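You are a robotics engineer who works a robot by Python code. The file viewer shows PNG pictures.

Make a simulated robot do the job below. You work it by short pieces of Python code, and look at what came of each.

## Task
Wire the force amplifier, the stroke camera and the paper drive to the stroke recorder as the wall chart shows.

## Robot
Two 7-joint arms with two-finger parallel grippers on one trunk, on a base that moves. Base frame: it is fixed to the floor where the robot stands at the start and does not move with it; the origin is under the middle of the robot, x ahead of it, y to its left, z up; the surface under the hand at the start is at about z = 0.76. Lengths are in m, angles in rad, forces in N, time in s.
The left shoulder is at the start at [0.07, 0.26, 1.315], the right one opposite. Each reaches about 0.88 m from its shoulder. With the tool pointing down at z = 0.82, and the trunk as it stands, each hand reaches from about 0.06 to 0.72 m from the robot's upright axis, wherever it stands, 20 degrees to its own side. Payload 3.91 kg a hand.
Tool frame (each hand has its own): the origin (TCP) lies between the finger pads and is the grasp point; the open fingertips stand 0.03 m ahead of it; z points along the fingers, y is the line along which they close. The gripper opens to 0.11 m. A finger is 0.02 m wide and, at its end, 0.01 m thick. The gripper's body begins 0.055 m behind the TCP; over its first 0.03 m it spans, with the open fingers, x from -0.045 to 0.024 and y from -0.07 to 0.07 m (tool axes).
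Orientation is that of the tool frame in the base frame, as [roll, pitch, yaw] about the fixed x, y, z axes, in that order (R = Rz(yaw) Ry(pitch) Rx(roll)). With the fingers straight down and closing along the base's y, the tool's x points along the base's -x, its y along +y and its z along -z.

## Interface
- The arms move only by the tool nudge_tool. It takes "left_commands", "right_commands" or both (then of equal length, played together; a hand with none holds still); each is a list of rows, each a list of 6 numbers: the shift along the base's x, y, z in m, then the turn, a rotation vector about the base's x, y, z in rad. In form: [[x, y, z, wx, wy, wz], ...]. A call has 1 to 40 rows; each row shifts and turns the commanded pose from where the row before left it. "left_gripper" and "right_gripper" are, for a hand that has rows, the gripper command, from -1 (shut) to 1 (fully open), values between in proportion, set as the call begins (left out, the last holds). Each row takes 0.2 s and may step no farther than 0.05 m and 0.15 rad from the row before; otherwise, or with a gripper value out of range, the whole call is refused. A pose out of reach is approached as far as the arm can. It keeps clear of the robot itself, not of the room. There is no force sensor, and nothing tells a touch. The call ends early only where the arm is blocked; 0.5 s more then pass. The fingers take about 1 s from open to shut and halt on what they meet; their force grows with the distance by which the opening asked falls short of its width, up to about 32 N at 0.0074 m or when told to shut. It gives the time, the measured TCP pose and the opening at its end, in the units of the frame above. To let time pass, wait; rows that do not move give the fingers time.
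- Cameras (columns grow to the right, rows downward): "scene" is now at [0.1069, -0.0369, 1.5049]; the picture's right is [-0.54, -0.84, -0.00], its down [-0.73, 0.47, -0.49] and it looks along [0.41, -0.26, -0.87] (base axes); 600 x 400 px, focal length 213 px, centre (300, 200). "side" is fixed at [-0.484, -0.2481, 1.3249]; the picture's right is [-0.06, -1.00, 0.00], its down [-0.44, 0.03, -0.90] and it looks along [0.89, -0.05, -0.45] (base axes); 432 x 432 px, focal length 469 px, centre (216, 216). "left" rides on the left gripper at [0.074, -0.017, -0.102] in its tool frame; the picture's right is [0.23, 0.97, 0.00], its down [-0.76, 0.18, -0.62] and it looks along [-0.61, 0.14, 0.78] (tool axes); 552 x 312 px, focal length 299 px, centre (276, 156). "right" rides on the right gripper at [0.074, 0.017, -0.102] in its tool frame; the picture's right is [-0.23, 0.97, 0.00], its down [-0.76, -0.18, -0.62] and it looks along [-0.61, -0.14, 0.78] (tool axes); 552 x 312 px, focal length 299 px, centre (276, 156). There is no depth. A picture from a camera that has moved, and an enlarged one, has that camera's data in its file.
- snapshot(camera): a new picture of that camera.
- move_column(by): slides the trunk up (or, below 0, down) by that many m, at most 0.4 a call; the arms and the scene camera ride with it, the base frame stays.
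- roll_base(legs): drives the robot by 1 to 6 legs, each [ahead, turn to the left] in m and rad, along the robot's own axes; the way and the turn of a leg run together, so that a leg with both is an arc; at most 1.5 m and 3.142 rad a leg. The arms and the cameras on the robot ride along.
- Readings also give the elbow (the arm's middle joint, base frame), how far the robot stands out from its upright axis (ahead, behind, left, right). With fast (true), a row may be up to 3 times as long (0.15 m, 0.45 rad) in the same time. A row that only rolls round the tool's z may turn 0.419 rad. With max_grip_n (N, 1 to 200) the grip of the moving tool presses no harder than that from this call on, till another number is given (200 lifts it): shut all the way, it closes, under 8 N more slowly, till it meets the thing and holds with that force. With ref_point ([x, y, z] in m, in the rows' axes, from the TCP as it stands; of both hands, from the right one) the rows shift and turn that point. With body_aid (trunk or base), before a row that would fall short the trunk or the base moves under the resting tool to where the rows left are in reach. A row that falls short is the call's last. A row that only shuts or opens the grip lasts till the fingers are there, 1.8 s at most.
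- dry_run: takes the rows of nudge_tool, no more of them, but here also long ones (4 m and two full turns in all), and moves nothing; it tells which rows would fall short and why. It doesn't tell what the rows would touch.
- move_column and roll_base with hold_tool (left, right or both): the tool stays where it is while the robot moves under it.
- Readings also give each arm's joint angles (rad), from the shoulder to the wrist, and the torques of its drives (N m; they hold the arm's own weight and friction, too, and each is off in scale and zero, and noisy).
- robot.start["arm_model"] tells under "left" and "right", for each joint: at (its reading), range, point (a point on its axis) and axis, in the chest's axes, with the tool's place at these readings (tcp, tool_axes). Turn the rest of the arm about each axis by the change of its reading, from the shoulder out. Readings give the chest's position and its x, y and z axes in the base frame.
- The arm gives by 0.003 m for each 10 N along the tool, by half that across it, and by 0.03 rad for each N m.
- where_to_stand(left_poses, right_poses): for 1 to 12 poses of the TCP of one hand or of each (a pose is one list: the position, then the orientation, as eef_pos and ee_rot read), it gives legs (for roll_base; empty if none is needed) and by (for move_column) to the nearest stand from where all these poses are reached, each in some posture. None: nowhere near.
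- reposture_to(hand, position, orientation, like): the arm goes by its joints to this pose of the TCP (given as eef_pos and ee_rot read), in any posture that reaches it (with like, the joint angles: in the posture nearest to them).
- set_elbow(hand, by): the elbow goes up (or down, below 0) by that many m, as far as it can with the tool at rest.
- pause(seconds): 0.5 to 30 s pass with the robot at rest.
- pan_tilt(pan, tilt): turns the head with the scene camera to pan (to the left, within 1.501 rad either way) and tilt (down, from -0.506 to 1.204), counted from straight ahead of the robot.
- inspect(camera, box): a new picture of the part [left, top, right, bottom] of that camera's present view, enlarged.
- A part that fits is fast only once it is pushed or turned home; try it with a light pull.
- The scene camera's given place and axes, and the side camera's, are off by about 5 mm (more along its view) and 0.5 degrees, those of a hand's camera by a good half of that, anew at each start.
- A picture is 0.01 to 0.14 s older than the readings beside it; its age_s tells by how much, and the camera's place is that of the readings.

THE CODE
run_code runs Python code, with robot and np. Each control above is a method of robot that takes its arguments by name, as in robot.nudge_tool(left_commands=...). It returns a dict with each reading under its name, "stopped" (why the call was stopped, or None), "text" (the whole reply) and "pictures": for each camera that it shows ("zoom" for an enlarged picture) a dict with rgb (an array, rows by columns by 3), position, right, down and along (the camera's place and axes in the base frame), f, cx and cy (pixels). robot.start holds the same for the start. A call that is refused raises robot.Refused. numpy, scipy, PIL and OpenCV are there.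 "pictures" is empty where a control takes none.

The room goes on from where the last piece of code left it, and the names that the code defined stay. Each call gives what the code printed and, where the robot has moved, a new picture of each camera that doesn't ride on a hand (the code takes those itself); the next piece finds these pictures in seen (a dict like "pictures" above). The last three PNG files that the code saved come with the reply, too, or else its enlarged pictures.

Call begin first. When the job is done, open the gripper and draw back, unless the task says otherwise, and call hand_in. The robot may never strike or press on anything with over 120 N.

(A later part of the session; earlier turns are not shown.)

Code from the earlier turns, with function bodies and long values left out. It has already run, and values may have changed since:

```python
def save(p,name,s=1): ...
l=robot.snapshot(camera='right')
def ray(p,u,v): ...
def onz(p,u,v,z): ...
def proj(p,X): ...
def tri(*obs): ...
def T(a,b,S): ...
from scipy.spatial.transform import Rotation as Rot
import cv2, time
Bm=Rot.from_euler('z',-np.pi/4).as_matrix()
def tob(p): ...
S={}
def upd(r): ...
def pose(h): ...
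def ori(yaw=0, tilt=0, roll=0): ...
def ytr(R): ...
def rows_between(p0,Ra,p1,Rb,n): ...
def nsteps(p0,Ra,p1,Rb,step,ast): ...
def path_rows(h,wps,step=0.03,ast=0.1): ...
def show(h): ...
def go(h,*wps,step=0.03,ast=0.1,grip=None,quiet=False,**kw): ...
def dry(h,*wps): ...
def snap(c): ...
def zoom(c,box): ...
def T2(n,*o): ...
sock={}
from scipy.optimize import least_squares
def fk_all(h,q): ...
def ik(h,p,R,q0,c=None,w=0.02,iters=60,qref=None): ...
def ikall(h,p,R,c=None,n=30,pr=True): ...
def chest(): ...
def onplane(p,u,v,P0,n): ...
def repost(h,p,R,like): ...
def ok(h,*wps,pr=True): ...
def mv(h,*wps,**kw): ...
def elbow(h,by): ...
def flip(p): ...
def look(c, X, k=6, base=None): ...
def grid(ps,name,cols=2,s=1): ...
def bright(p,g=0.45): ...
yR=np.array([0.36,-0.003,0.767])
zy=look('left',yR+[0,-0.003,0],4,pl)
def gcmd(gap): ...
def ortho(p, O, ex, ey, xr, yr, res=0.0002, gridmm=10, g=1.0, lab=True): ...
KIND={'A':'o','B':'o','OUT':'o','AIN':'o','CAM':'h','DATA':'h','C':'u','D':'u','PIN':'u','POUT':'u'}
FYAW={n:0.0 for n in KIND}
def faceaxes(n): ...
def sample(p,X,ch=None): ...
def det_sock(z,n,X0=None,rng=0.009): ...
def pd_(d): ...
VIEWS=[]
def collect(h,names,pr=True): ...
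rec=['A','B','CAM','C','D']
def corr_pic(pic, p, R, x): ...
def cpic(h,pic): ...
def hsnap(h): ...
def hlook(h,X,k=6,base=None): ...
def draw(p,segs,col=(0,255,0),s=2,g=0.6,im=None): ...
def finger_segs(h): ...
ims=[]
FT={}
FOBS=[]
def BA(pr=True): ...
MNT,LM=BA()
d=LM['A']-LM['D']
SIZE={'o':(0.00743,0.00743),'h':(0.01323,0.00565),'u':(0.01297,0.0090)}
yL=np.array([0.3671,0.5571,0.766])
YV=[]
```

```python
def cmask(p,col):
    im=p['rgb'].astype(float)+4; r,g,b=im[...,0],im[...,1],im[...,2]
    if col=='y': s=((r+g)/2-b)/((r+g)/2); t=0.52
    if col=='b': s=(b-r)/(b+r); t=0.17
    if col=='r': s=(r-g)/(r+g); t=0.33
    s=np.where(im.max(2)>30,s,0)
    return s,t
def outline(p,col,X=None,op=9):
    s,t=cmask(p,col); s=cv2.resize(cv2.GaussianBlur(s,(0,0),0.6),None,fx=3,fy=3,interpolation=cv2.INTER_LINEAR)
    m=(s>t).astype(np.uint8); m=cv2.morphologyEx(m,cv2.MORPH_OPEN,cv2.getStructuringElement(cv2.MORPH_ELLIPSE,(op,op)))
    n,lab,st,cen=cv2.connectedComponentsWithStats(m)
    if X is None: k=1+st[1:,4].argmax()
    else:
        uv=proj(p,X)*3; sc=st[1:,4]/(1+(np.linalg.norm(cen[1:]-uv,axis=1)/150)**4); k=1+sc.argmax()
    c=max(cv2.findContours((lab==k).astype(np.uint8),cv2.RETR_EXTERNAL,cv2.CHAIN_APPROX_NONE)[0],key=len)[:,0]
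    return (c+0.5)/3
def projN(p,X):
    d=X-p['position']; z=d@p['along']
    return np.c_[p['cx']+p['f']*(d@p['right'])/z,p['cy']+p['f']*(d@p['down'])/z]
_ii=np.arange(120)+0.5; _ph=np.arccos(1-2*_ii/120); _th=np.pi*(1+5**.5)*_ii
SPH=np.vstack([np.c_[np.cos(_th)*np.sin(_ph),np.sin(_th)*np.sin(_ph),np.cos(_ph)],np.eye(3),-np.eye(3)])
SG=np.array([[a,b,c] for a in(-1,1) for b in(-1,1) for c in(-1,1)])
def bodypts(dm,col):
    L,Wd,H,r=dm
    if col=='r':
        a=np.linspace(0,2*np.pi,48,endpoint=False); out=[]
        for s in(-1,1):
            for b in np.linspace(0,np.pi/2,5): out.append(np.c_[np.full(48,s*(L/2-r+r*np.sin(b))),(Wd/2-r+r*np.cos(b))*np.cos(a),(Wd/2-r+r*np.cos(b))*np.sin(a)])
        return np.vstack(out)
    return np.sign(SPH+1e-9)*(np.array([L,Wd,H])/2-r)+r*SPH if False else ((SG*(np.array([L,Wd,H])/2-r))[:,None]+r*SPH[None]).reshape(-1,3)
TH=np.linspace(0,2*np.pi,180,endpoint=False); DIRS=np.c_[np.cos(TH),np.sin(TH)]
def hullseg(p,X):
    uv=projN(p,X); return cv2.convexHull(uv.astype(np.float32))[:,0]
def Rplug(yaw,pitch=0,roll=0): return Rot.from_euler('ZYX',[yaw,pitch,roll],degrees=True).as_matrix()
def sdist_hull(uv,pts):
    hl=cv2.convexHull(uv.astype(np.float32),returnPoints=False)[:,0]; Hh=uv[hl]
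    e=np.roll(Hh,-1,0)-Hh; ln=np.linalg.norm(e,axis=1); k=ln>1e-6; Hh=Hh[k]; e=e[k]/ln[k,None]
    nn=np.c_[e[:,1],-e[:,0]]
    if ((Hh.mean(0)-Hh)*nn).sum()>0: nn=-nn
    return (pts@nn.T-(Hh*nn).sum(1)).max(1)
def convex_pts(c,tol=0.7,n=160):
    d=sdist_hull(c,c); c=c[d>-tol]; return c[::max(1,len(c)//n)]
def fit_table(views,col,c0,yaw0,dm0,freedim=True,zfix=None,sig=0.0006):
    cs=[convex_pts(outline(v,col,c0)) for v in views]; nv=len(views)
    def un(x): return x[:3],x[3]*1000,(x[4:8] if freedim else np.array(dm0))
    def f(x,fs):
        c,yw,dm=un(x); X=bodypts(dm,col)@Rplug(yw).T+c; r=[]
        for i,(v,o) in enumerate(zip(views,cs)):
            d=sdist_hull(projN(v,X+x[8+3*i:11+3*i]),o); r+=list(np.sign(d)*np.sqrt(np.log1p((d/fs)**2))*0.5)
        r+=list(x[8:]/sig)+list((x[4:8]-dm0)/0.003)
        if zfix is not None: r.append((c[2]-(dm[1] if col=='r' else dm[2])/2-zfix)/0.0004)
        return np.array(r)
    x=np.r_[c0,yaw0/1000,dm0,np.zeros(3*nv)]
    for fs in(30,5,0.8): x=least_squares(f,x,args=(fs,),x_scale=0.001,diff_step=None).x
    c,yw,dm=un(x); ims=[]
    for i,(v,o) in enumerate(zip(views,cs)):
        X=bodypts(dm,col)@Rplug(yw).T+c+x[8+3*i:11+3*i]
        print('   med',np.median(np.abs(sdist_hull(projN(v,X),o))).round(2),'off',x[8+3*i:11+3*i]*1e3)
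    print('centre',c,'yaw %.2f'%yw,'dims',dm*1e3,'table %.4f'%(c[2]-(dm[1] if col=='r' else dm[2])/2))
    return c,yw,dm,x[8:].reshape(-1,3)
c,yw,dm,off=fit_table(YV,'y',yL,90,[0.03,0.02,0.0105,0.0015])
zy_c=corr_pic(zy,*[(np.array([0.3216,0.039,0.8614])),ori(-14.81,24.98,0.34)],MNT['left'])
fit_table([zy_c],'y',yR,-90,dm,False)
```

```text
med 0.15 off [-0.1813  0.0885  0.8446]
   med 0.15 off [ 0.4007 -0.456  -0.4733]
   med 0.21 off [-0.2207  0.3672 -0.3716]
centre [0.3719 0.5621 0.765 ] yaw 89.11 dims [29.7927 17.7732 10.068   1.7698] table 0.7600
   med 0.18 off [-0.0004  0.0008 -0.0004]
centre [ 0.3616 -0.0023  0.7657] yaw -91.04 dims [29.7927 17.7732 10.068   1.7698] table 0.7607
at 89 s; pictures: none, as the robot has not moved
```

```python
DM={'y':np.array([0.0298,0.0178,0.01005,0.0018])}
cL,ywL=c,yw
c2,yw2,_,_=fit_table([zy_c],'y',yR,-90,DM['y'],False); cR,ywR=c2,yw2
Rp=Rplug(ywL); Rq=Rplug(yw2)
a=ortho(YV[2],cL+off[2]+Rp@[0,0,0.0022],-Rp[:,1],Rp[:,0],(-0.012,0.012),(0.005,0.029),0.00004,1,0.7)
b=ortho(zy_c,c2+Rq@[0,-0.006,0],Rq[:,0],Rq[:,2],(0.005,0.029),(-0.012,0.012),0.00004,1,0.7)
grid([a,b],'a.png',2,1.2)
```

```text
med 0.18 off [-0.0004  0.0007 -0.0004]
centre [ 0.3615 -0.0022  0.7658] yaw -91.04 dims [29.8  17.8  10.05  1.8 ] table 0.7608
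at 89 s; pictures: a.png
```

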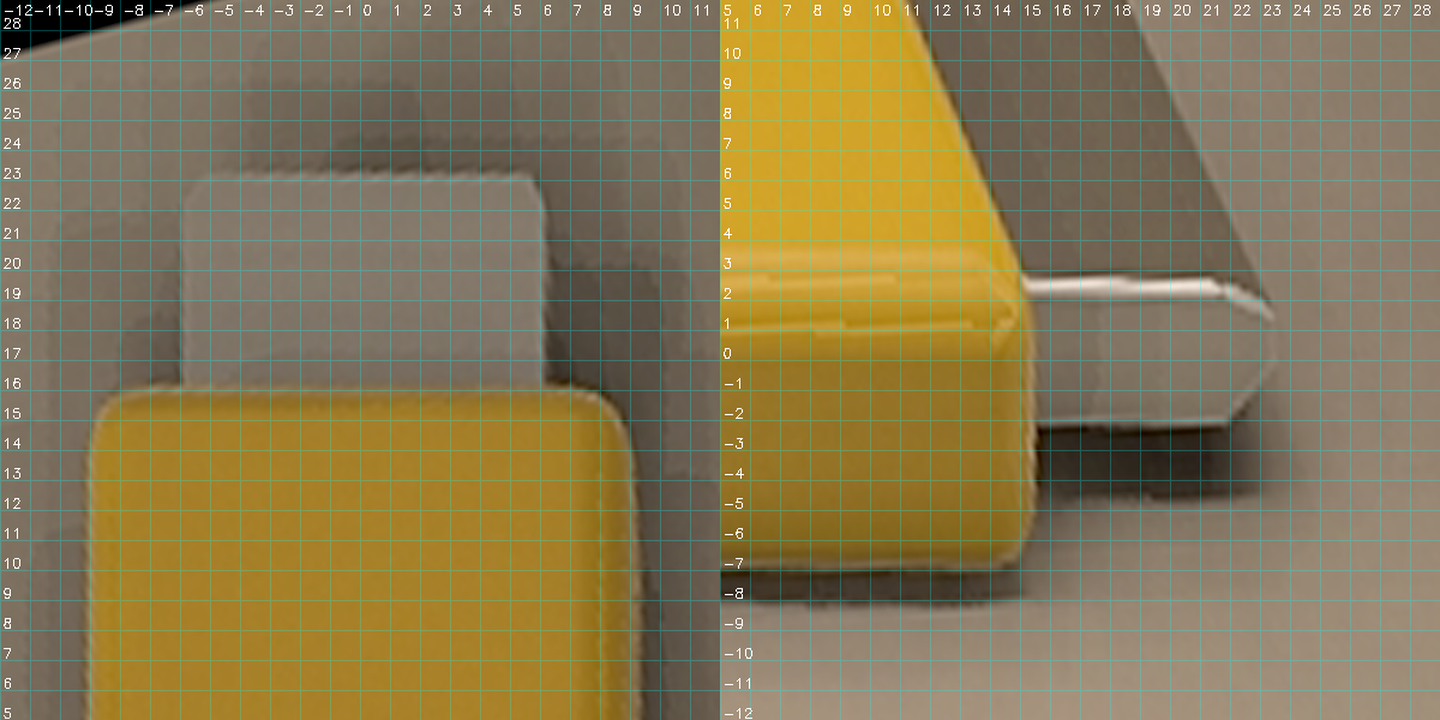

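```python
NOSE={'y':(0.0238,0.012,0.0045)}
def grasp_pose(c,yw,tilt,back=0.003,clear=0.0012,roll=0,zt=0.760):
    R=ori(yw,tilt,roll); ex=Rplug(yw)[:,0]
    tipz=zt+clear+0.01*np.sin(np.radians(abs(tilt)))
    G=np.array(c)-back*ex            # point on the tool axis
    s=(G[2]-tipz)/(-R[2,2])
    return G+s*R[:,2]-0.03*R[:,2],R
def rel(h,dp=(0,0,0),dw=(0,0,0),n=None,about=None,quiet=True,step=0.004,**kw):
    dp=np.array(dp,float); dw=np.radians(np.array(dw,float))
    if n is None: n=int(max(1,np.ceil(np.linalg.norm(dp)/step),np.ceil(np.linalg.norm(dw)/0.05)))
    a={h+'_commands':[list(map(float,np.r_[Bm@dp/n,Bm@dw/n]))]*n}
    if about is not None: a['ref_point']=list(map(float,Bm@(np.array(about)-pose(h)[0])))
    r=upd(robot.nudge_tool(**a,**kw))
    if not quiet: show(h)
    return r
def grip(h,g,n=1,**kw):
    r=upd(robot.nudge_tool(**{h+'_commands':[[0.]*6]*n,h+'_gripper':g},**kw)); print(h,'gap',S[h+'_finger_gap']); return r
def plug_segs(c,Rp,col):
    L,Wd,H,r=DM[col]; xn,w,hh=NOSE[col]; sg=[]
    def box(x0,x1,w,h):
        P=[c+Rp@np.array([x,a*w/2,b*h/2]) for x in(x0,x1) for a,b in((1,1),(-1,1),(-1,-1),(1,-1))]
        return [(P[i],P[(i+1)%4]) for i in range(4)]+[(P[4+i],P[4+(i+1)%4]) for i in range(4)]+[(P[i],P[i+4]) for i in range(4)]
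    return box(-L/2,L/2,Wd,H)+box(L/2,xn,w,hh)
pg,Rg=grasp_pose(cL,ywL,5); print(pg)
mv('left',(pg+[0,0,0.016],Rg),grip=gcmd(0.036),step=0.015)
z=hlook('left',cL,3); c1,yw1,_,_=fit_table([z],'y',cL,ywL,DM['y'],False)
p,R=pose('left'); print('plug in tool',R.T@(c1-p)*1e3)
save({'rgb':draw(z,finger_segs('left')+plug_segs(c1,Rplug(yw1),'y'))},'a.png')
```

```text
[0.3718 0.5568 0.792 ]
left [0.3714 0.5578 0.8079] [89.05  5.33  0.09] gap 0.0358 q [ 0.47  0.19  0.6   0.85  0.61 -1.23  0.35] elbow [0.16 0.35 1.1 ]
   med 0.25 off [-0.0013 -0.0003 -0.0001]
centre [0.3721 0.5611 0.7651] yaw 89.15 dims [29.8  17.8  10.05  1.8 ] table 0.7600
plug in tool [ 0.6061 -0.7215 42.9551]
at 90 s; pictures: scene, side, a.png
```

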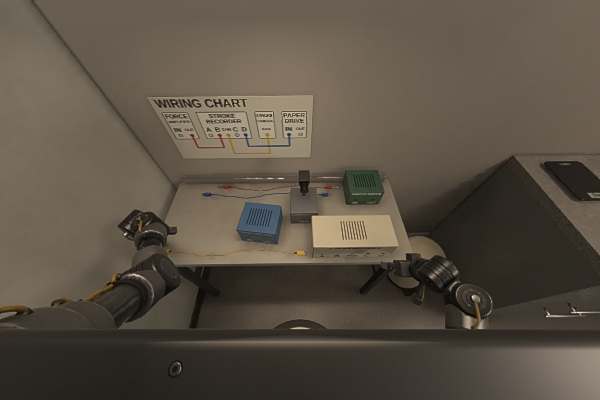

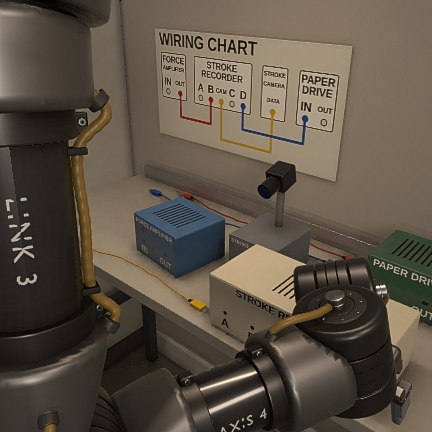

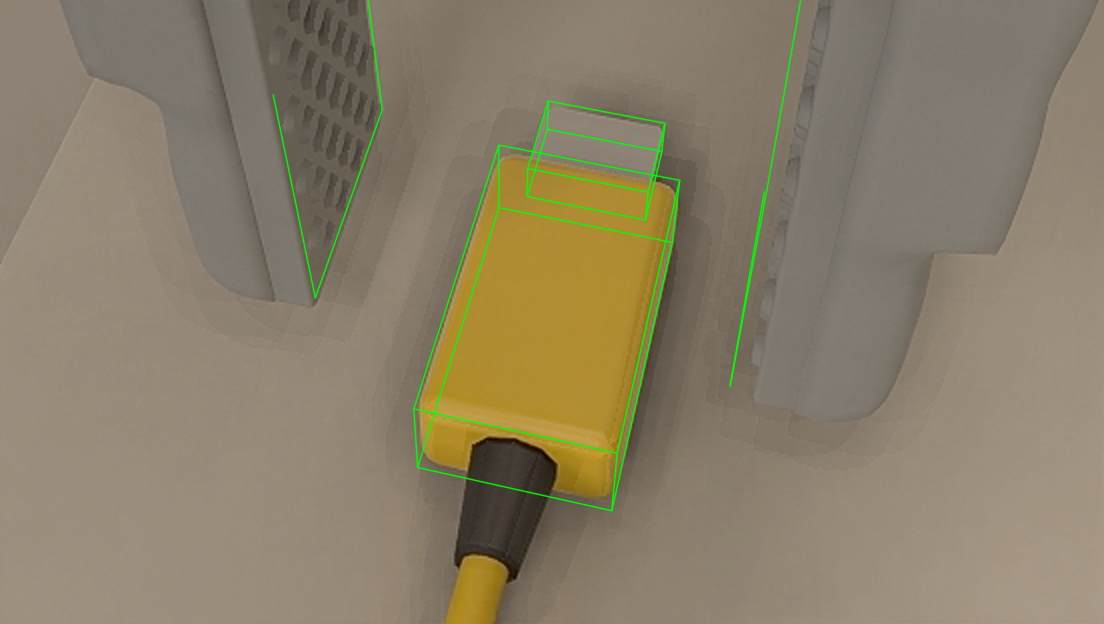

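```python
def descend(h,c,yw,tilt,col,**kw):
    pg,Rg=grasp_pose(c,yw,tilt,**kw)
    go(h,(pg,Rg),step=0.005)
    z=hlook(h,c,3); c1,yw1,_,_=fit_table([z],col,c,yw,DM[col],False)
    p,R=pose(h); print('plug in tool',R.T@(c1-p)*1e3,'wanted',Rg.T@(np.array(c)-pg)*1e3)
    return z,c1,yw1
z,c1,yw1=descend('left',c1,yw1,5,'y')
a=draw(z,finger_segs('left'),s=1.4)
grip('left',-1)
z=hlook('left',c1,3); b=draw(z,plug_segs(c1,Rplug(yw1),'y'),s=1.4)
grid([a,b],'a.png')
```

```text
left [0.3717 0.5546 0.7919] [89.04  4.93  0.09] gap 0.0358 q [ 0.49  0.2   0.64  0.76  0.56 -1.16  0.38] elbow [0.17 0.35 1.1 ]
   med 0.3 off [-0.0014 -0.0003 -0.0002]
centre [0.3729 0.5631 0.7632] yaw 88.90 dims [29.8  17.8  10.05  1.8 ] table 0.7581
plug in tool [-6.0687 -1.0415 29.3633] wanted [-2.9886  0.     27.2484]
left gap 0.0172
at 92 s; pictures: scene, side, a.png
```

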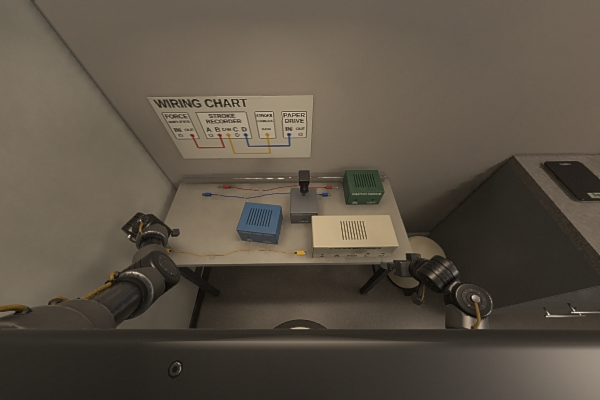

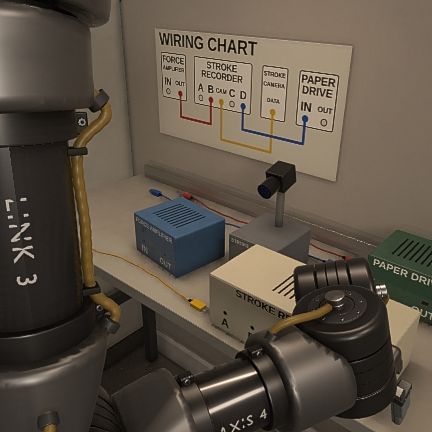

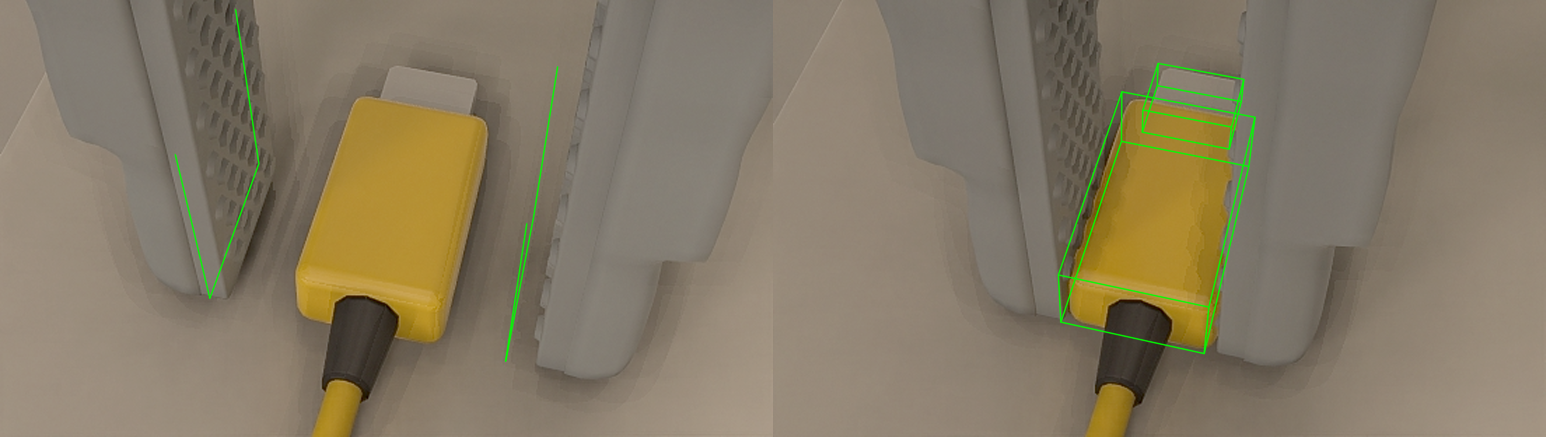

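```python
for v in VIEWS:
    b=v['base']; C=np.c_[b['right'],b['down'],b['along']]
    print(v['h'],v['R'].T@(b['position']-v['p'])*1e3,Rot.from_matrix(v['R'].T@C).as_rotvec())
r=robot.snapshot(camera='left'); print(r.keys(), r['text'])
b=tob(r['pictures']['left']); p,R=pose('left'); print(R.T@(b['position']-p)*1e3,b['age_s'])
```

```text
right [  74.3677   16.786  -100.7576] [-0.4768 -0.6022  1.7251]
right [  74.8724   18.2343 -103.4816] [-0.478  -0.603   1.7219]
right [  74.307    18.6056 -101.895 ] [-0.4809 -0.6005  1.7224]
right [  74.4275   18.8056 -102.2534] [-0.4772 -0.6011  1.7253]
right [  72.8065   17.8533 -103.4451] [-0.4811 -0.603   1.7229]
right [  73.7123   17.897  -102.8104] [-0.4764 -0.6019  1.7259]
right [  72.8322   18.0298 -102.182 ] [-0.4803 -0.6013  1.7242]
left [  70.3003  -17.4469 -103.5085] [-0.5679 -0.4493  1.2874]
left [  71.893   -16.2452 -102.7498] [-0.5664 -0.4488  1.2876]
left [  71.8541  -16.9186 -102.703 ] [-0.5674 -0.4499  1.287 ]
left [  71.4597  -17.2231 -102.6065] [-0.5663 -0.4507  1.2889]
left [  73.1718  -16.7773 -102.043 ] [-0.5665 -0.4501  1.2875]
left [  72.9708  -17.8937 -101.6706] [-0.5651 -0.4509  1.2871]
left [  72.413   -18.6967 -101.9022] [-0.5669 -0.4518  1.286 ]
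left [  72.6357  -16.6389 -102.7067] [-0.5647 -0.4482  1.2865]
dict_keys(['stopped', 'text', 'taken', 'pictures']) taken
[  73.5571  -19.2781 -103.0561] 0.031
at 92 s; pictures: none, as the robot has not moved
```

```python
b=l['pictures']['right']; p=np.array(robot.start['right_eef_pos']); R=Rot.from_euler('xyz',robot.start['right_ee_rot']).as_matrix()
print(R.T@(b['position']-p)*1e3); print(R.T@np.c_[b['right'],b['down'],b['along']])
Cr=Rot.from_matrix([v['R'].T@np.c_[v['base']['right'],v['base']['down'],v['base']['along']] for v in VIEWS if v['h']=='right']).mean().as_matrix()
Cl=Rot.from_matrix([v['R'].T@np.c_[v['base']['right'],v['base']['down'],v['base']['along']] for v in VIEWS if v['h']=='left']).mean().as_matrix()
print(Cr);print(Cl)
r=upd(robot.pause(seconds=0.5)); b=snap('left'); p,R=pose('left'); print(R.T@(b['position']-p)*1e3); print(R.T@np.c_[b['right'],b['down'],b['along']])
b=snap('right'); p,R=pose('right'); print(R.T@(b['position']-p)*1e3); print(R.T@np.c_[b['right'],b['down'],b['along']])
```

```text
[  73.6274   18.6433 -102.3626]
[[-0.2262 -0.7626 -0.6059]
 [ 0.9741 -0.177  -0.1409]
 [ 0.0002 -0.6221  0.7829]]
[[-0.2273 -0.7617 -0.6067]
 [ 0.9738 -0.1783 -0.141 ]
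 [-0.0008 -0.6229  0.7823]]
[[ 0.2274 -0.762  -0.6063]
 [ 0.9738  0.1782  0.1412]
 [ 0.0004 -0.6225  0.7826]]
[  73.4878  -19.2062 -103.0507]
[[ 0.229  -0.7617 -0.606 ]
 [ 0.9734  0.1779  0.1441]
 [-0.0021 -0.6228  0.7823]]
[  72.8257   16.3545 -102.7171]
[[-0.2285 -0.7621 -0.6058]
 [ 0.9736 -0.1788 -0.1423]
 [ 0.0001 -0.6223  0.7828]]
at 93 s; pictures: scene, side
```

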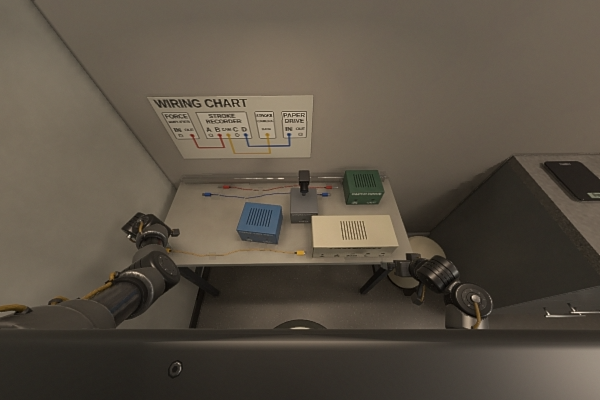

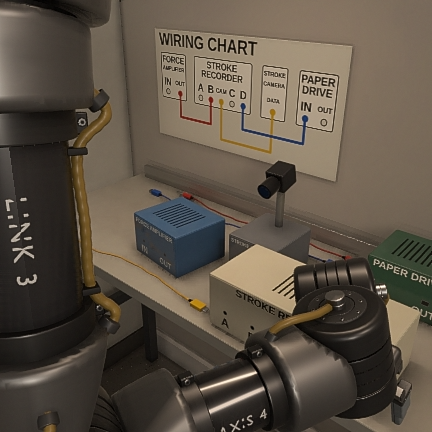

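```python
Mir=np.diag([1,-1,1.])
Cn=Rot.from_matrix([Cr,Mir@Cl@np.diag([-1,1,1.])]).mean().as_matrix()
NOM={'right':(np.array([0.0738,0.0172,-0.1023]),Cn),'left':(np.array([0.0738,-0.0172,-0.1023]),Mir@Cn@np.diag([-1,1,1.]))}
def toolpose(h,pic):
    C=np.c_[pic['right'],pic['down'],pic['along']]; t,M=NOM[h]
    if pic.get('flipped',None) is None:
        pass
    R=C@M.T
    if (R.T@pose(h)[1]).trace()<2.5 and pic.get('R') is None: R=C@np.diag([-1,-1,1.])@M.T
    u,_,vt=np.linalg.svd(R); R=u@vt
    return pic['position']-R@t,R
def tp_given(h,pic,Rapprox):
    C=np.c_[pic['right'],pic['down'],pic['along']]; t,M=NOM[h]; R=C@M.T
    if (R.T@Rapprox).trace()<2.5: R=C@np.diag([-1,-1,1.])@M.T
    u,_,vt=np.linalg.svd(R); R=u@vt
    return pic['position']-R@t,R
FOBS=[(h,raw,*tp_given(h,raw,R),xx,s,uv) for h,raw,p,R,xx,s,uv in FOBS]
for v in VIEWS:
    v.setdefault('pr',v['p']); v['p'],v['R']=tp_given(v['h'],v['base'],v['R'])
    print(v['h'],(v['p']-v['pr'])*1e3,[ (np.linalg.norm(o['z']['position']-v['base']['position'])*1e3).round(1) for o in v['obs']])
MNT,LM=BA()
def cpic(h,pic):
    p,R=tp_given(h,pic,pose(h)[1]); q=corr_pic(pic,p,R,MNT[h]); q['tp']=p; q['tR']=R; q['h']=h; q['gap']=S[h+'_finger_gap']; return q
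def finger_segs(z):
    p,R,g=z['tp'],z['tR'],z['gap']+0.0012; sg=[]
    for s in(-1,1):
        c=[p+R@np.array(v) for v in[(0.01,s*g/2,0.0),(0.01,s*g/2,0.03),(-0.01,s*g/2,0.03),(-0.01,s*g/2,0.0)]]
        sg+=[(c[0],c[1]),(c[1],c[2]),(c[2],c[3])]
    return sg
```

```text
right [ 0.5508 -0.5357 -1.6611] [np.float64(0.0), np.float64(0.0), np.float64(0.0)]
right [-1.2368  0.9812  1.0064] [np.float64(0.0), np.float64(0.0)]
right [-1.1061  1.3437 -0.4876] [np.float64(0.0), np.float64(0.0), np.float64(0.0)]
right [-0.7212  1.5437 -0.341 ] [np.float64(0.0), np.float64(0.0), np.float64(0.0), np.float64(0.0)]
right [0.1349 0.7521 1.8328] [np.float64(0.0), np.float64(0.0), np.float64(0.0)]
right [0.0145 0.5509 0.3673] [np.float64(0.0), np.float64(0.0), np.float64(0.0), np.float64(0.0)]
right [1.0649 0.9982 0.1238] [np.float64(0.0), np.float64(0.0), np.float64(0.0)]
left [ 2.87   -0.075   2.3735] [np.float64(0.0), np.float64(0.0), np.float64(0.0)]
left [1.7142 0.8956 0.8388] [np.float64(0.0), np.float64(0.0)]
left [ 1.3007 -0.0605  1.593 ] [np.float64(0.0), np.float64(0.0)]
left [ 2.2007 -0.1319  0.9262] [np.float64(0.0)]
left [0.6419 0.4288 0.1977] [np.float64(0.0), np.float64(0.0), np.float64(0.0)]
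left [ 0.3509 -1.2684 -0.2692] [np.float64(0.0), np.float64(0.0)]
left [ 1.1056 -1.8808  0.109 ] [np.float64(0.0), np.float64(0.0), np.float64(0.0)]
left [0.5419 0.7672 0.5905] [np.float64(0.0), np.float64(0.0)]
left [ 2.0496 -0.0551 -3.0193 -2.1277  6.2947 -1.8025] [0.4308 0.303  0.5505 1.4721 2.3765 1.2551]
right [ 2.3433 -0.62   -0.9443 -3.2227 -0.2312  2.7017] [0.3956 0.293  0.5347 1.3064 2.1012 1.2987]
A [ 0.3401 -0.0901  0.8056] [0.463  0.2185 0.4502]
AIN [0.4135 0.2139 0.806 ] [0.6027 0.3729 0.4997]
B [ 0.3405 -0.1502  0.8056] [0.4483 0.218  0.4457]
C [ 0.3412 -0.2702  0.8056] [0.4744 0.2365 0.4478]
CAM [ 0.3408 -0.2102  0.8056] [0.4523 0.2249 0.4448]
D [ 0.3416 -0.3301  0.8056] [0.5135 0.2561 0.4562]
DATA [ 0.5019 -0.0194  0.8052] [0.7277 0.315  0.6525]
OUT [0.4033 0.1344 0.806 ] [0.5453 0.2764 0.4821]
sizes [ 7.435  13.2367 12.9636] finger [55.9097 29.8207  9.7423]
[np.float64(0.22), np.float64(1.0), np.float64(0.75), np.float64(0.69), np.float64(0.42)]
pose noise [0.5709 0.5707 0.6528 0.6967 0.3379 0.6052]
at 93 s; pictures: none, as the robot has not moved
```

```python
sock.update(LM)
pgR,RgR=grasp_pose(cR,ywR,5); print(pgR)
Wr=[([0.28,-0.28,0.95],ori(0,20)),([0.33,-0.10,0.95],ori(-45,10)),(pgR+[0,0.005,0.14],RgR),(pgR,RgR)]
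print(ok('right',*Wr))
for cu in(-0.1,-0.03):
  c=np.array([cu,0,1.415]);print(cu); ikall('right',pgR,RgR,c,n=20)
show('right')
```

```text
[0.3615 0.003  0.792 ]
right hand would fall short: row 6, 7, 8, 9, 10, 11, 12, 13, 14, 15, 16, 17, 18, 19, 20, 21, 22 (row 6: joint 5, 7 at its end (1 is at the shoulder); short by 0.01 m and 0.035 rad; another posture of the arm reaches the last pose; with body_aid the robot looks for a place from which the rows are in reach)
False
-0.1
   [ 0.91 -0.28 -1.86  0.51 -1.04 -0.29 -2.29] marg 0.13 elbow [ 0.25 -0.13  1.19] wrist [0.38 0.01 1.06]
   [ 0.36 -0.28 -0.62  0.86  0.34 -1.36  1.93] marg 0.12 elbow [ 0.12 -0.14  1.09] wrist [ 0.29 -0.    1.  ]
-0.03
   [ 0.83 -0.12 -1.72  0.93 -1.14 -0.6  -2.11] marg 0.28 elbow [ 0.31 -0.18  1.16] wrist [0.4  0.   1.05]
   [ 0.2  -0.18 -0.79  1.14  0.44 -1.47  1.96] marg 0.22 elbow [ 0.13 -0.17  1.06] wrist [ 0.29 -0.01  0.99]
right [ 0.2696 -0.3572  0.8795] [-0.16 25.15 -0.08] gap 0.1098 q [-0.24  0.1   0.43  1.94 -0.98 -1.16  0.65] elbow [-0.09 -0.31  1.04]
at 93 s; pictures: scene, side
```

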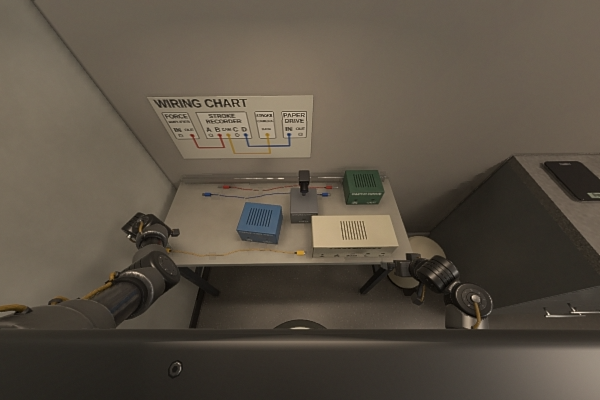

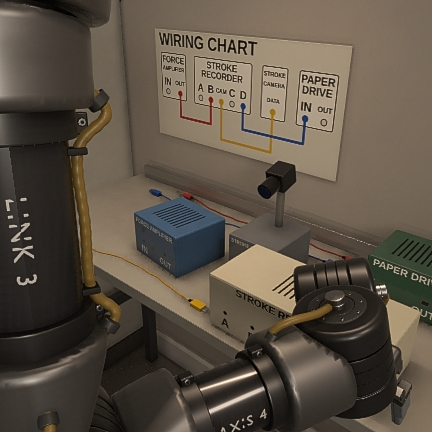

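```python
mv('right',([0.30,-0.36,0.98],ori(0,30)))
q,e,m,pts=ik('right',[0.36,-0.17,0.99],ori(-20,22),[0.2,0.3,-0.9,1.9,0.7,-1.6,0.6]); print(q,m,pts[3])
r=repost('right',[0.36,-0.17,0.99],ori(-20,22),[0.2,0.3,-0.9,1.9,0.7,-1.6,0.6])
Wr=[([0.36,-0.06,0.95],ori(-55,10)),(pgR+[0,0.005,0.14],RgR),(pgR,RgR)]
print(ok('right',*Wr))
```

```text
right [ 0.2997 -0.3613  0.9817] [-0.11 29.79  0.03] gap 0.1098 q [-0.04  0.65  0.01  2.17 -1.48 -1.02  1.84] elbow [-0.01 -0.49  1.11]
[ 0.3007  0.3409 -0.8416  2.0147  0.3744 -1.832   0.8283] 0.17509979694207622 [ 0.0989 -0.3647  1.0733]
aim [ 0.3   0.34 -0.84  2.01  0.37 -1.83  0.83] 3.807897840988946e-16 0.17509979694207622 [ 0.0989 -0.3647  1.0733]
right [ 0.3591 -0.1692  0.9904] [-20.12  22.     0.14] gap 0.1098 q [ 0.29  0.33 -0.82  2.01  0.33 -1.83  0.84] elbow [ 0.09 -0.36  1.07]
right hand would fall short: row 15, 16, 17, 18, 19 (row 15: the arm would meet the robot's body; short by 0.026 m and 0.0 rad; another posture of the arm reaches the last pose; with body_aid the robot looks for a place from which the rows are in reach)
False
at 97 s; pictures: scene, side
```

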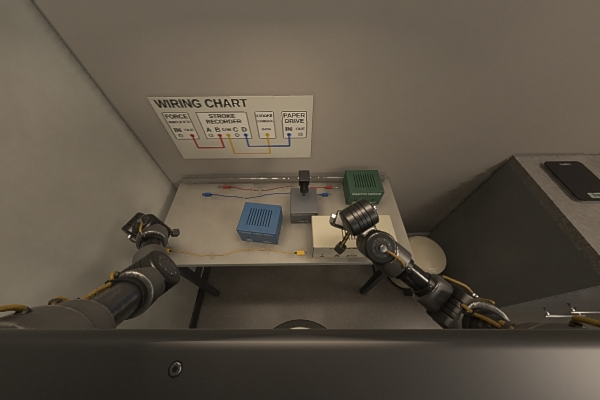

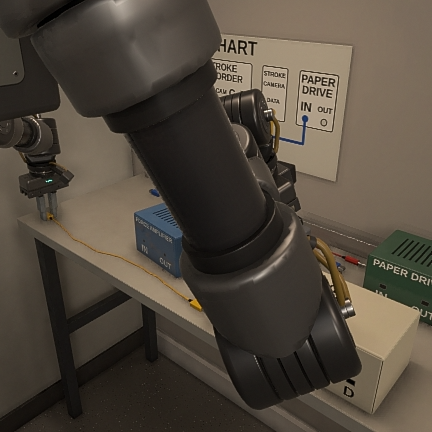

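```python
rel('left',(0,-0.004,0.012)); rel('left',(0.0,-0.03,0.02),step=0.01,quiet=False)
r=upd(robot.roll_base(legs=[[0.05,0.0],[0.0,0.25]],hold_tool='both')); print(S['robot x, y, heading']); show('left'); show('right')
print(ok('right',*Wr))
```

```text
left [0.3717 0.5205 0.8234] [89.06  4.93 -0.38] gap 0.0171 q [ 0.41  0.14  0.5   1.02  0.73 -1.34  0.32] elbow [0.14 0.32 1.08]
[-0.0346, 0.0378, -0.529]
left [0.3711 0.5226 0.8226] [89.39  4.81  0.15] gap 0.0171 q [ 0.48  0.02  0.26  0.95  0.75 -1.31  0.33] elbow [0.14 0.33 1.09]
right [ 0.3607 -0.1702  0.99  ] [-19.93  21.94   0.19] gap 0.1098 q [ 0.11  0.66 -0.87  2.32  0.38 -1.86  1.19] elbow [ 0.19 -0.43  1.11]
right hand would fall short: row 7 (row 7: joint 6 at its end (1 is at the shoulder); short by 0.01 m and 0.052 rad; another posture of the arm reaches the last pose; with body_aid the robot looks for a place from which the rows are in reach)
False
at 104 s; pictures: scene, side
```

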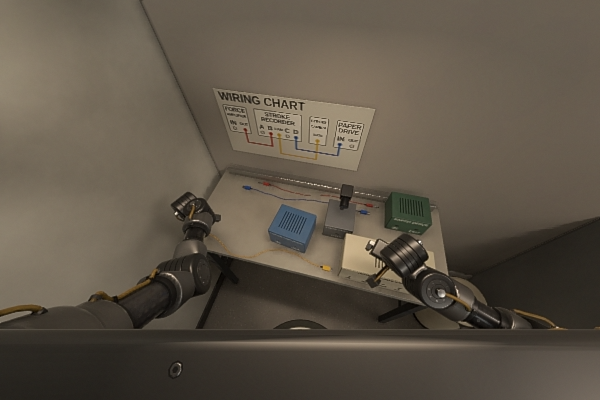

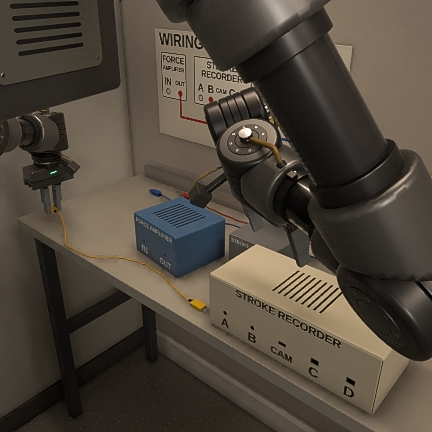

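```python
_ik0=ik
def ik(h,p,R,q0,c=None,C=None,**kw):
    if c is None: c=chest()[0]
    if C is None: C=chest()[1]
    q,e,m,pts=_ik0(h,C.T@(np.array(p)-c),C.T@R,q0,np.zeros(3),**kw)
    return q,e,m,c+pts@C.T
Wr=[([0.36,0.0,0.94],ori(-25,15)),([0.36,0.01,0.88],ori(-50,5)),(pgR+[0,0.0,0.06],RgR),(pgR,RgR)]
print(ok('right',*Wr))
```

```text
True
at 104 s; pictures: scene, side
```

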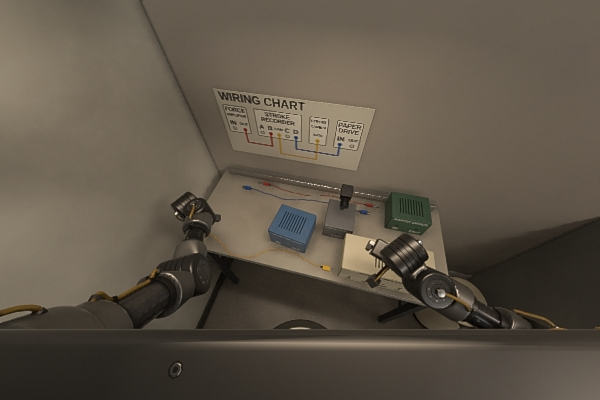

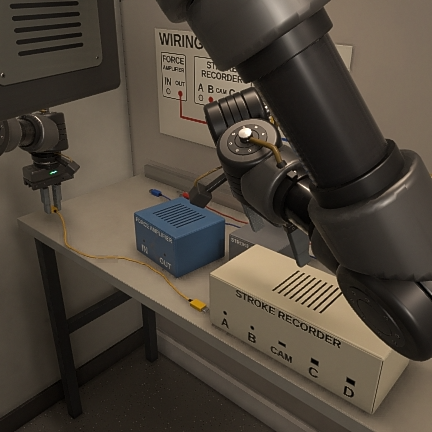

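```python
grip('right',gcmd(0.036))
mv('right',*Wr[:3],step=0.02)
z=hlook('right',cR,3.5); cR,ywR,_,_=fit_table([z],'y',cR,ywR,DM['y'],False,zfix=0.7602)
print(z['tp']-pose('right')[0])
save({'rgb':draw(z,finger_segs(z)+plug_segs(cR,Rplug(ywR),'y'))},'a.png')
```

```text
right gap 0.0364
right [0.3613 0.0042 0.8534] [-91.3    4.87  -0.21] gap 0.0364 q [ 0.19  0.04 -0.81  1.53  0.74 -1.76  1.9 ] elbow [ 0.17 -0.2   1.05]
   med 0.18 off [-0.0006  0.0006  0.3012]
centre [ 0.3599 -0.0028  0.7654] yaw -91.58 dims [29.8  17.8  10.05  1.8 ] table 0.7603
[-0.0014  0.0013 -0.0005]
at 110 s; pictures: scene, side, a.png
```

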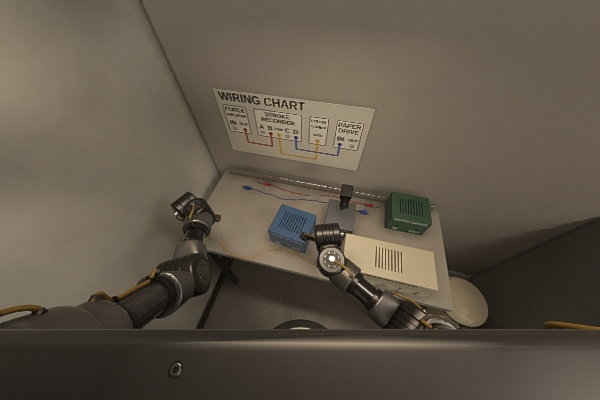

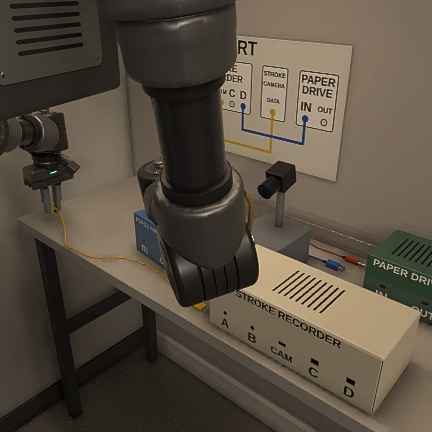

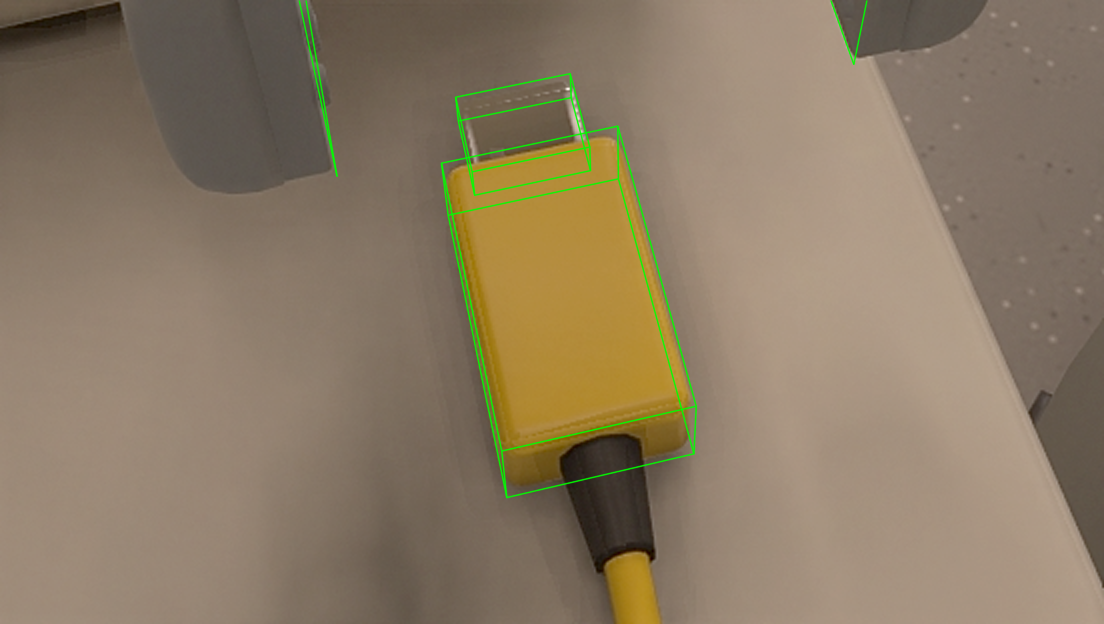

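```python
def vmove(h,z,pg,Rg,step=0.006):
    # move so that the tool, as seen from picture z, gets to pg,Rg
    return rel(h,np.array(pg)-z['tp'],np.degrees(Rot.from_matrix(Rg@z['tR'].T).as_rotvec()),step=step)
def pick(h,z,c,yw,tilt,col,heights=(0.012,0.0),close=True,k=3,zt=0.7602,**kw):
    for dz in heights:
        pg,Rg=grasp_pose(c,yw,tilt,zt=zt,**kw); vmove(h,z,pg+[0,0,dz],Rg)
        z=hlook(h,c,k); c,yw,_,off=fit_table([z],col,c,yw,DM[col],False,zfix=zt); 
        print('plug in tool',z['tR'].T@(c+off[0]-z['tp'])*1e3,'wanted',Rg.T@(np.array(c)-grasp_pose(c,yw,tilt,zt=zt,**kw)[0])*1e3,'z read',pose(h)[0][2],z['tp'][2])
    return z,c,yw
z,cR,ywR=pick('right',z,cR,ywR,5,'y')
a=draw(z,finger_segs(z)+plug_segs(cR,Rplug(ywR),'y'),s=1.4)
grip('right',-1)
zg=hlook('right',cR,3); b=draw(zg,plug_segs(cR,Rplug(ywR),'y'),s=1.4)
grid([a,b],'a.png')
```

```text
med 0.2 off [-0.0009  0.0005 -0.3633]
centre [ 0.3613 -0.0018  0.7651] yaw -91.57 dims [29.8  17.8  10.05  1.8 ] table 0.7600
plug in tool [-0.6883 -0.0759 38.189 ] wanted [-2.9886  0.0012 27.4587] z read 0.8038 0.8026944820446394
   med 0.32 off [-0.0014  0.0005  0.0699]
centre [ 0.3617 -0.0031  0.7653] yaw -91.72 dims [29.8  17.8  10.05  1.8 ] table 0.7602
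plug in tool [-2.5018  0.0633 27.9815] wanted [-2.9886 -0.0139 27.2656] z read 0.7939 0.7929834851745899
right gap 0.0172
at 113 s; pictures: scene, side, a.png
```

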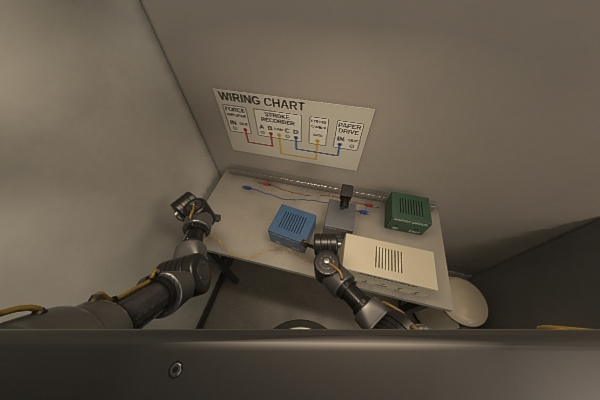

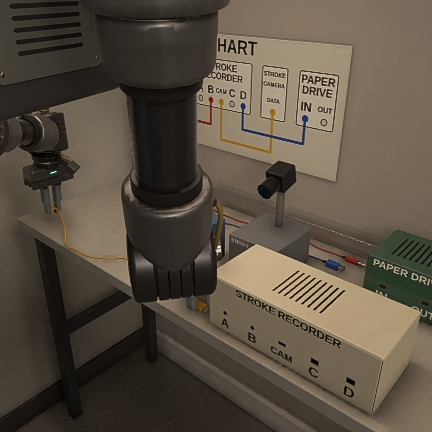

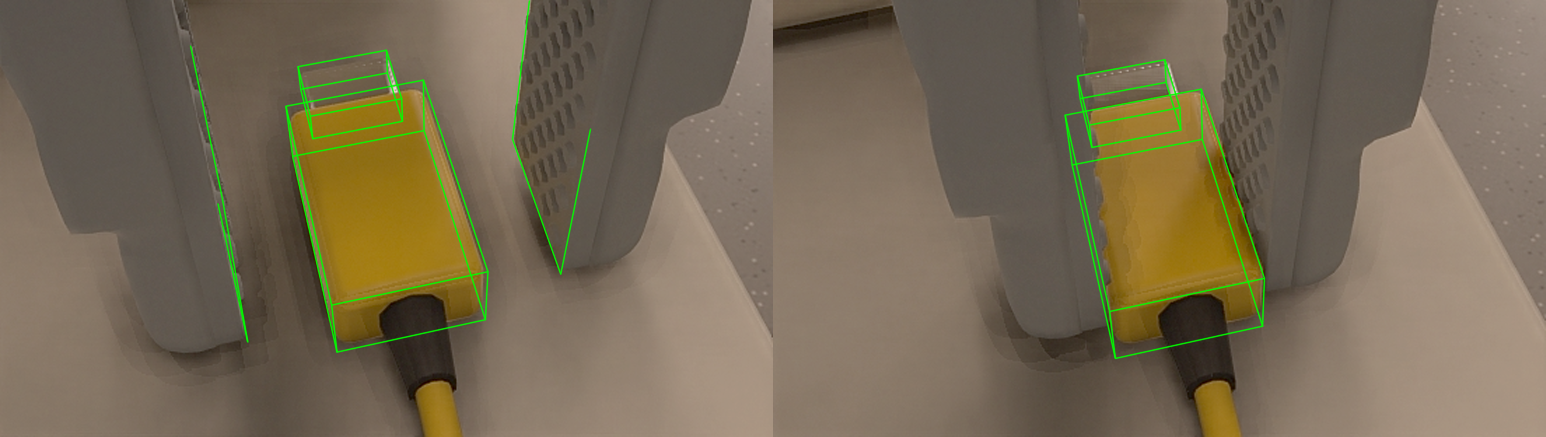

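```python
HELD={'right':dict(c=np.array([-0.0025,0,0.0278]),R=ori(0,5).T,col='y',ref=zg),'left':dict(c=np.array([-0.0045,0,0.0277]),R=ori(0,5).T,col='y')}
HELD['left']['ref']=hlook('left',pose('left')[0]+pose('left')[1]@HELD['left']['c'],3)
rel('right',(0,0.002,0.02),step=0.005)
mv('left',([0.33,0.38,0.86],ori(50,5)),step=0.02)
mv('right',([0.35,0.015,0.86],ori(-80,5)),([0.29,-0.005,0.87],ori(-40,5)),step=0.02)
mv('left',([0.30,0.25,0.87],ori(0,10)),step=0.02)
```

```text
left [0.3302 0.3797 0.8624] [50.32  5.21  0.15] gap 0.0171 q [ 0.15  0.09 -0.28  1.55  0.8  -1.64  0.1 ] elbow [0.03 0.31 1.05]
right [ 0.2892 -0.0042  0.8696] [-40.17   4.87   0.09] gap 0.0171 q [ 0.08  0.18 -0.96  1.82  0.48 -1.76  1.44] elbow [ 0.14 -0.27  1.04]
left [0.3004 0.2498 0.87  ] [ 0.1   9.97 -0.65] gap 0.0172 q [-0.04  0.05 -0.45  1.8   0.49 -1.57 -0.29] elbow [-0.04  0.28  1.04]
at 123 s; pictures: scene, side, 267_zoom.png
```

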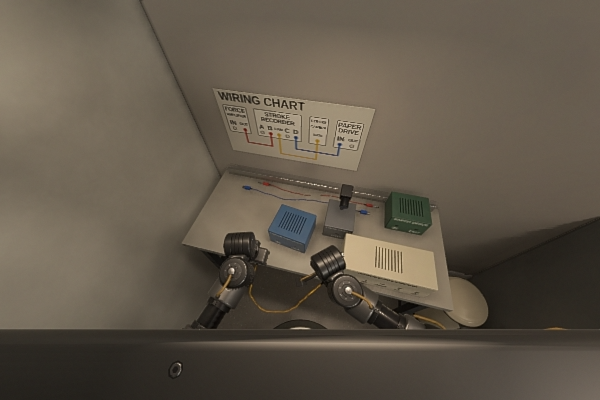

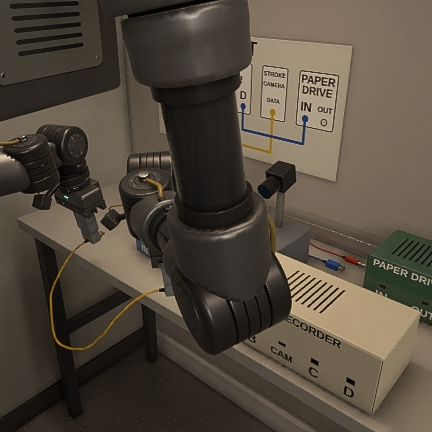

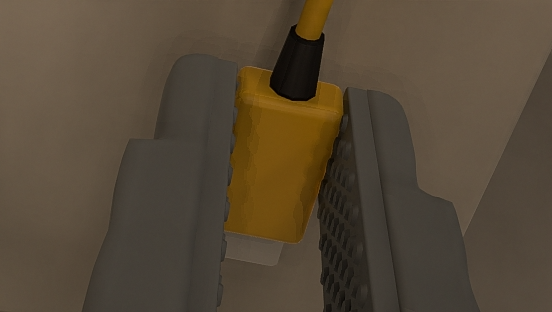

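```python
mv('right',([0.28,-0.10,0.86],ori(-10,5)),step=0.02)
r=upd(robot.roll_base(legs=[[0.0,-0.27],[-0.04,0]],hold_tool='both')); print(S['robot x, y, heading']); show('left'); show('right')
def tool_for(h,n,gap,dy=0,dz=0):
    # tool pose that puts the held plug's tip `gap` before socket n
    Hd=HELD[h]; Rp=Rplug(FYAW[n]); R=Rp@Hd['R'].T
    c=sock[n]-Rp[:,0]*(gap+NOSE[Hd['col']][0])+Rp[:,1]*dy+np.array([0,0,dz])
    return c-R@Hd['c'],R
pg,Rg=tool_for('right','CAM',0.02); print(pg)
mv('left',([0.29,0.15,0.87],ori(-20,15)),step=0.02)
mv('right',(pg+[-0.01,0,0.01],Rg),(pg,Rg),step=0.02)
def held_pose(z): 
    Hd=HELD[z['h']]; return z['tp']+z['tR']@Hd['c'],z['tR']@Hd['R']
def sock_segs(n,X=None):
    X=sock[n] if X is None else X; ein,er,ez=faceaxes(n); w,h=SIZE[KIND[n]]
    P=[X+a*w/2*er+b*h/2*ez for a,b in((1,1),(-1,1),(-1,-1),(1,-1))]
    return [(P[i],P[(i+1)%4]) for i in range(4)]
z=hlook('right',sock['CAM']-[0.03,0,0],2.5)
save({'rgb':draw(z,plug_segs(*held_pose(z),'y')+sock_segs('CAM'))},'a.png')
```

```text
right [ 0.2791 -0.0992  0.8603] [-10.04   4.76  -0.03] gap 0.0172 q [-0.2   0.26 -0.63  1.99  0.34 -1.63  0.76] elbow [ 0.06 -0.32  1.05]
[-0.061, 0.0687, -0.803]
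left [0.2989 0.2498 0.8693] [ 0.33  9.91 -0.03] gap 0.0171 q [-0.13  0.07 -0.2   1.88  0.55 -1.57 -0.31] elbow [-0.04  0.28  1.03]
right [ 0.2794 -0.0998  0.8603] [-10.03   4.93   0.03] gap 0.0171 q [ 0.02  0.08 -0.68  1.74  0.22 -1.65  0.62] elbow [ 0.01 -0.27  1.04]
[ 0.2921 -0.2105  0.833 ]
left [0.2885 0.1516 0.8712] [-20.28  15.13  -0.14] gap 0.0172 q [-0.16  0.03 -0.39  1.9   0.43 -1.46 -0.38] elbow [-0.05  0.26  1.04]
right [ 0.2919 -0.2094  0.8334] [ 0.13  4.81 -0.32] gap 0.0171 q [-0.09  0.04 -0.22  1.72  0.06 -1.55  0.14] elbow [-0.03 -0.27  1.03]
at 133 s; pictures: scene, side, a.png
```

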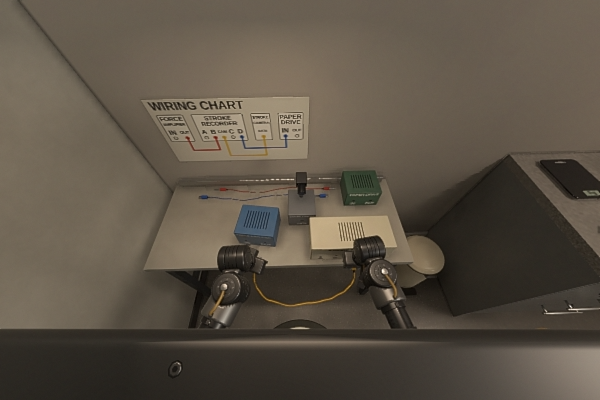

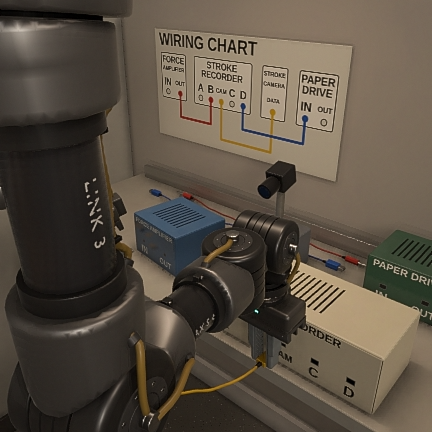

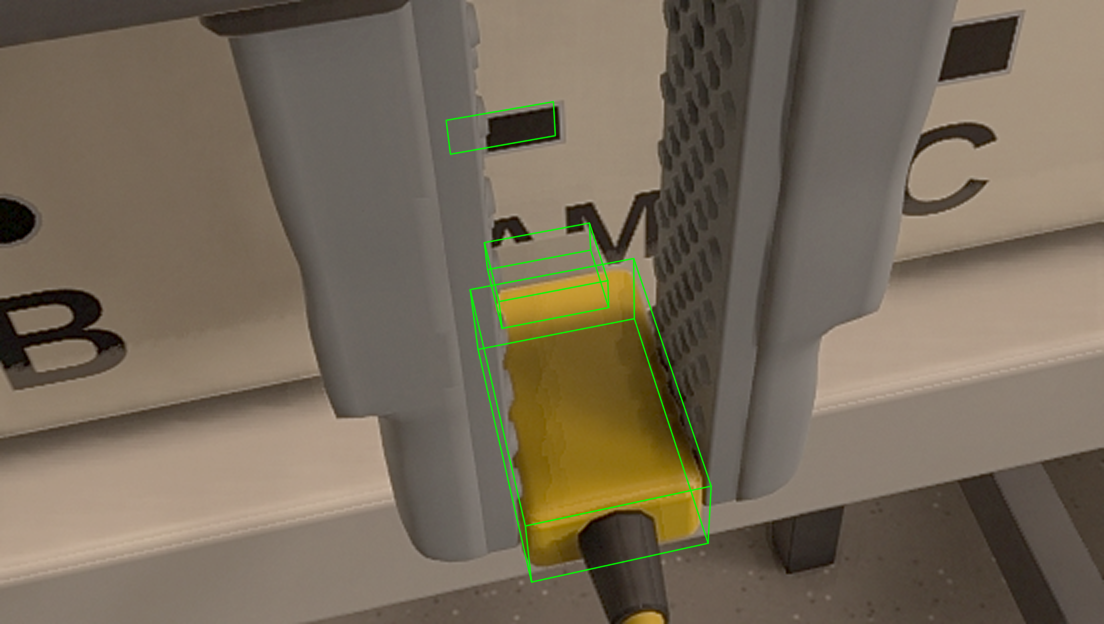

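```python
Wl=[([0.27,0.08,0.86],ori(-35,30)),([0.275,0.02,0.835],ori(-45,45))]
mv('left',*Wl,step=0.02)
b=hsnap('left'); save(flip(b),'a.png',2); print(b['position'])
z2=hlook('left',sock['CAM']-[0.02,0,0],5,b)
save({'rgb':draw(z2,plug_segs(*held_pose(z),'y')+sock_segs('CAM'))},'b.png')
```

```text
left [0.2761 0.0199 0.8331] [-44.76  44.86  -0.23] gap 0.0171 q [-0.31 -0.14 -0.19  1.67 -0.37 -0.71 -0.34] elbow [-0.1   0.2   1.05]
[0.1724 0.0979 0.8557]
at 136 s; pictures: scene, side, a.png, b.png
```

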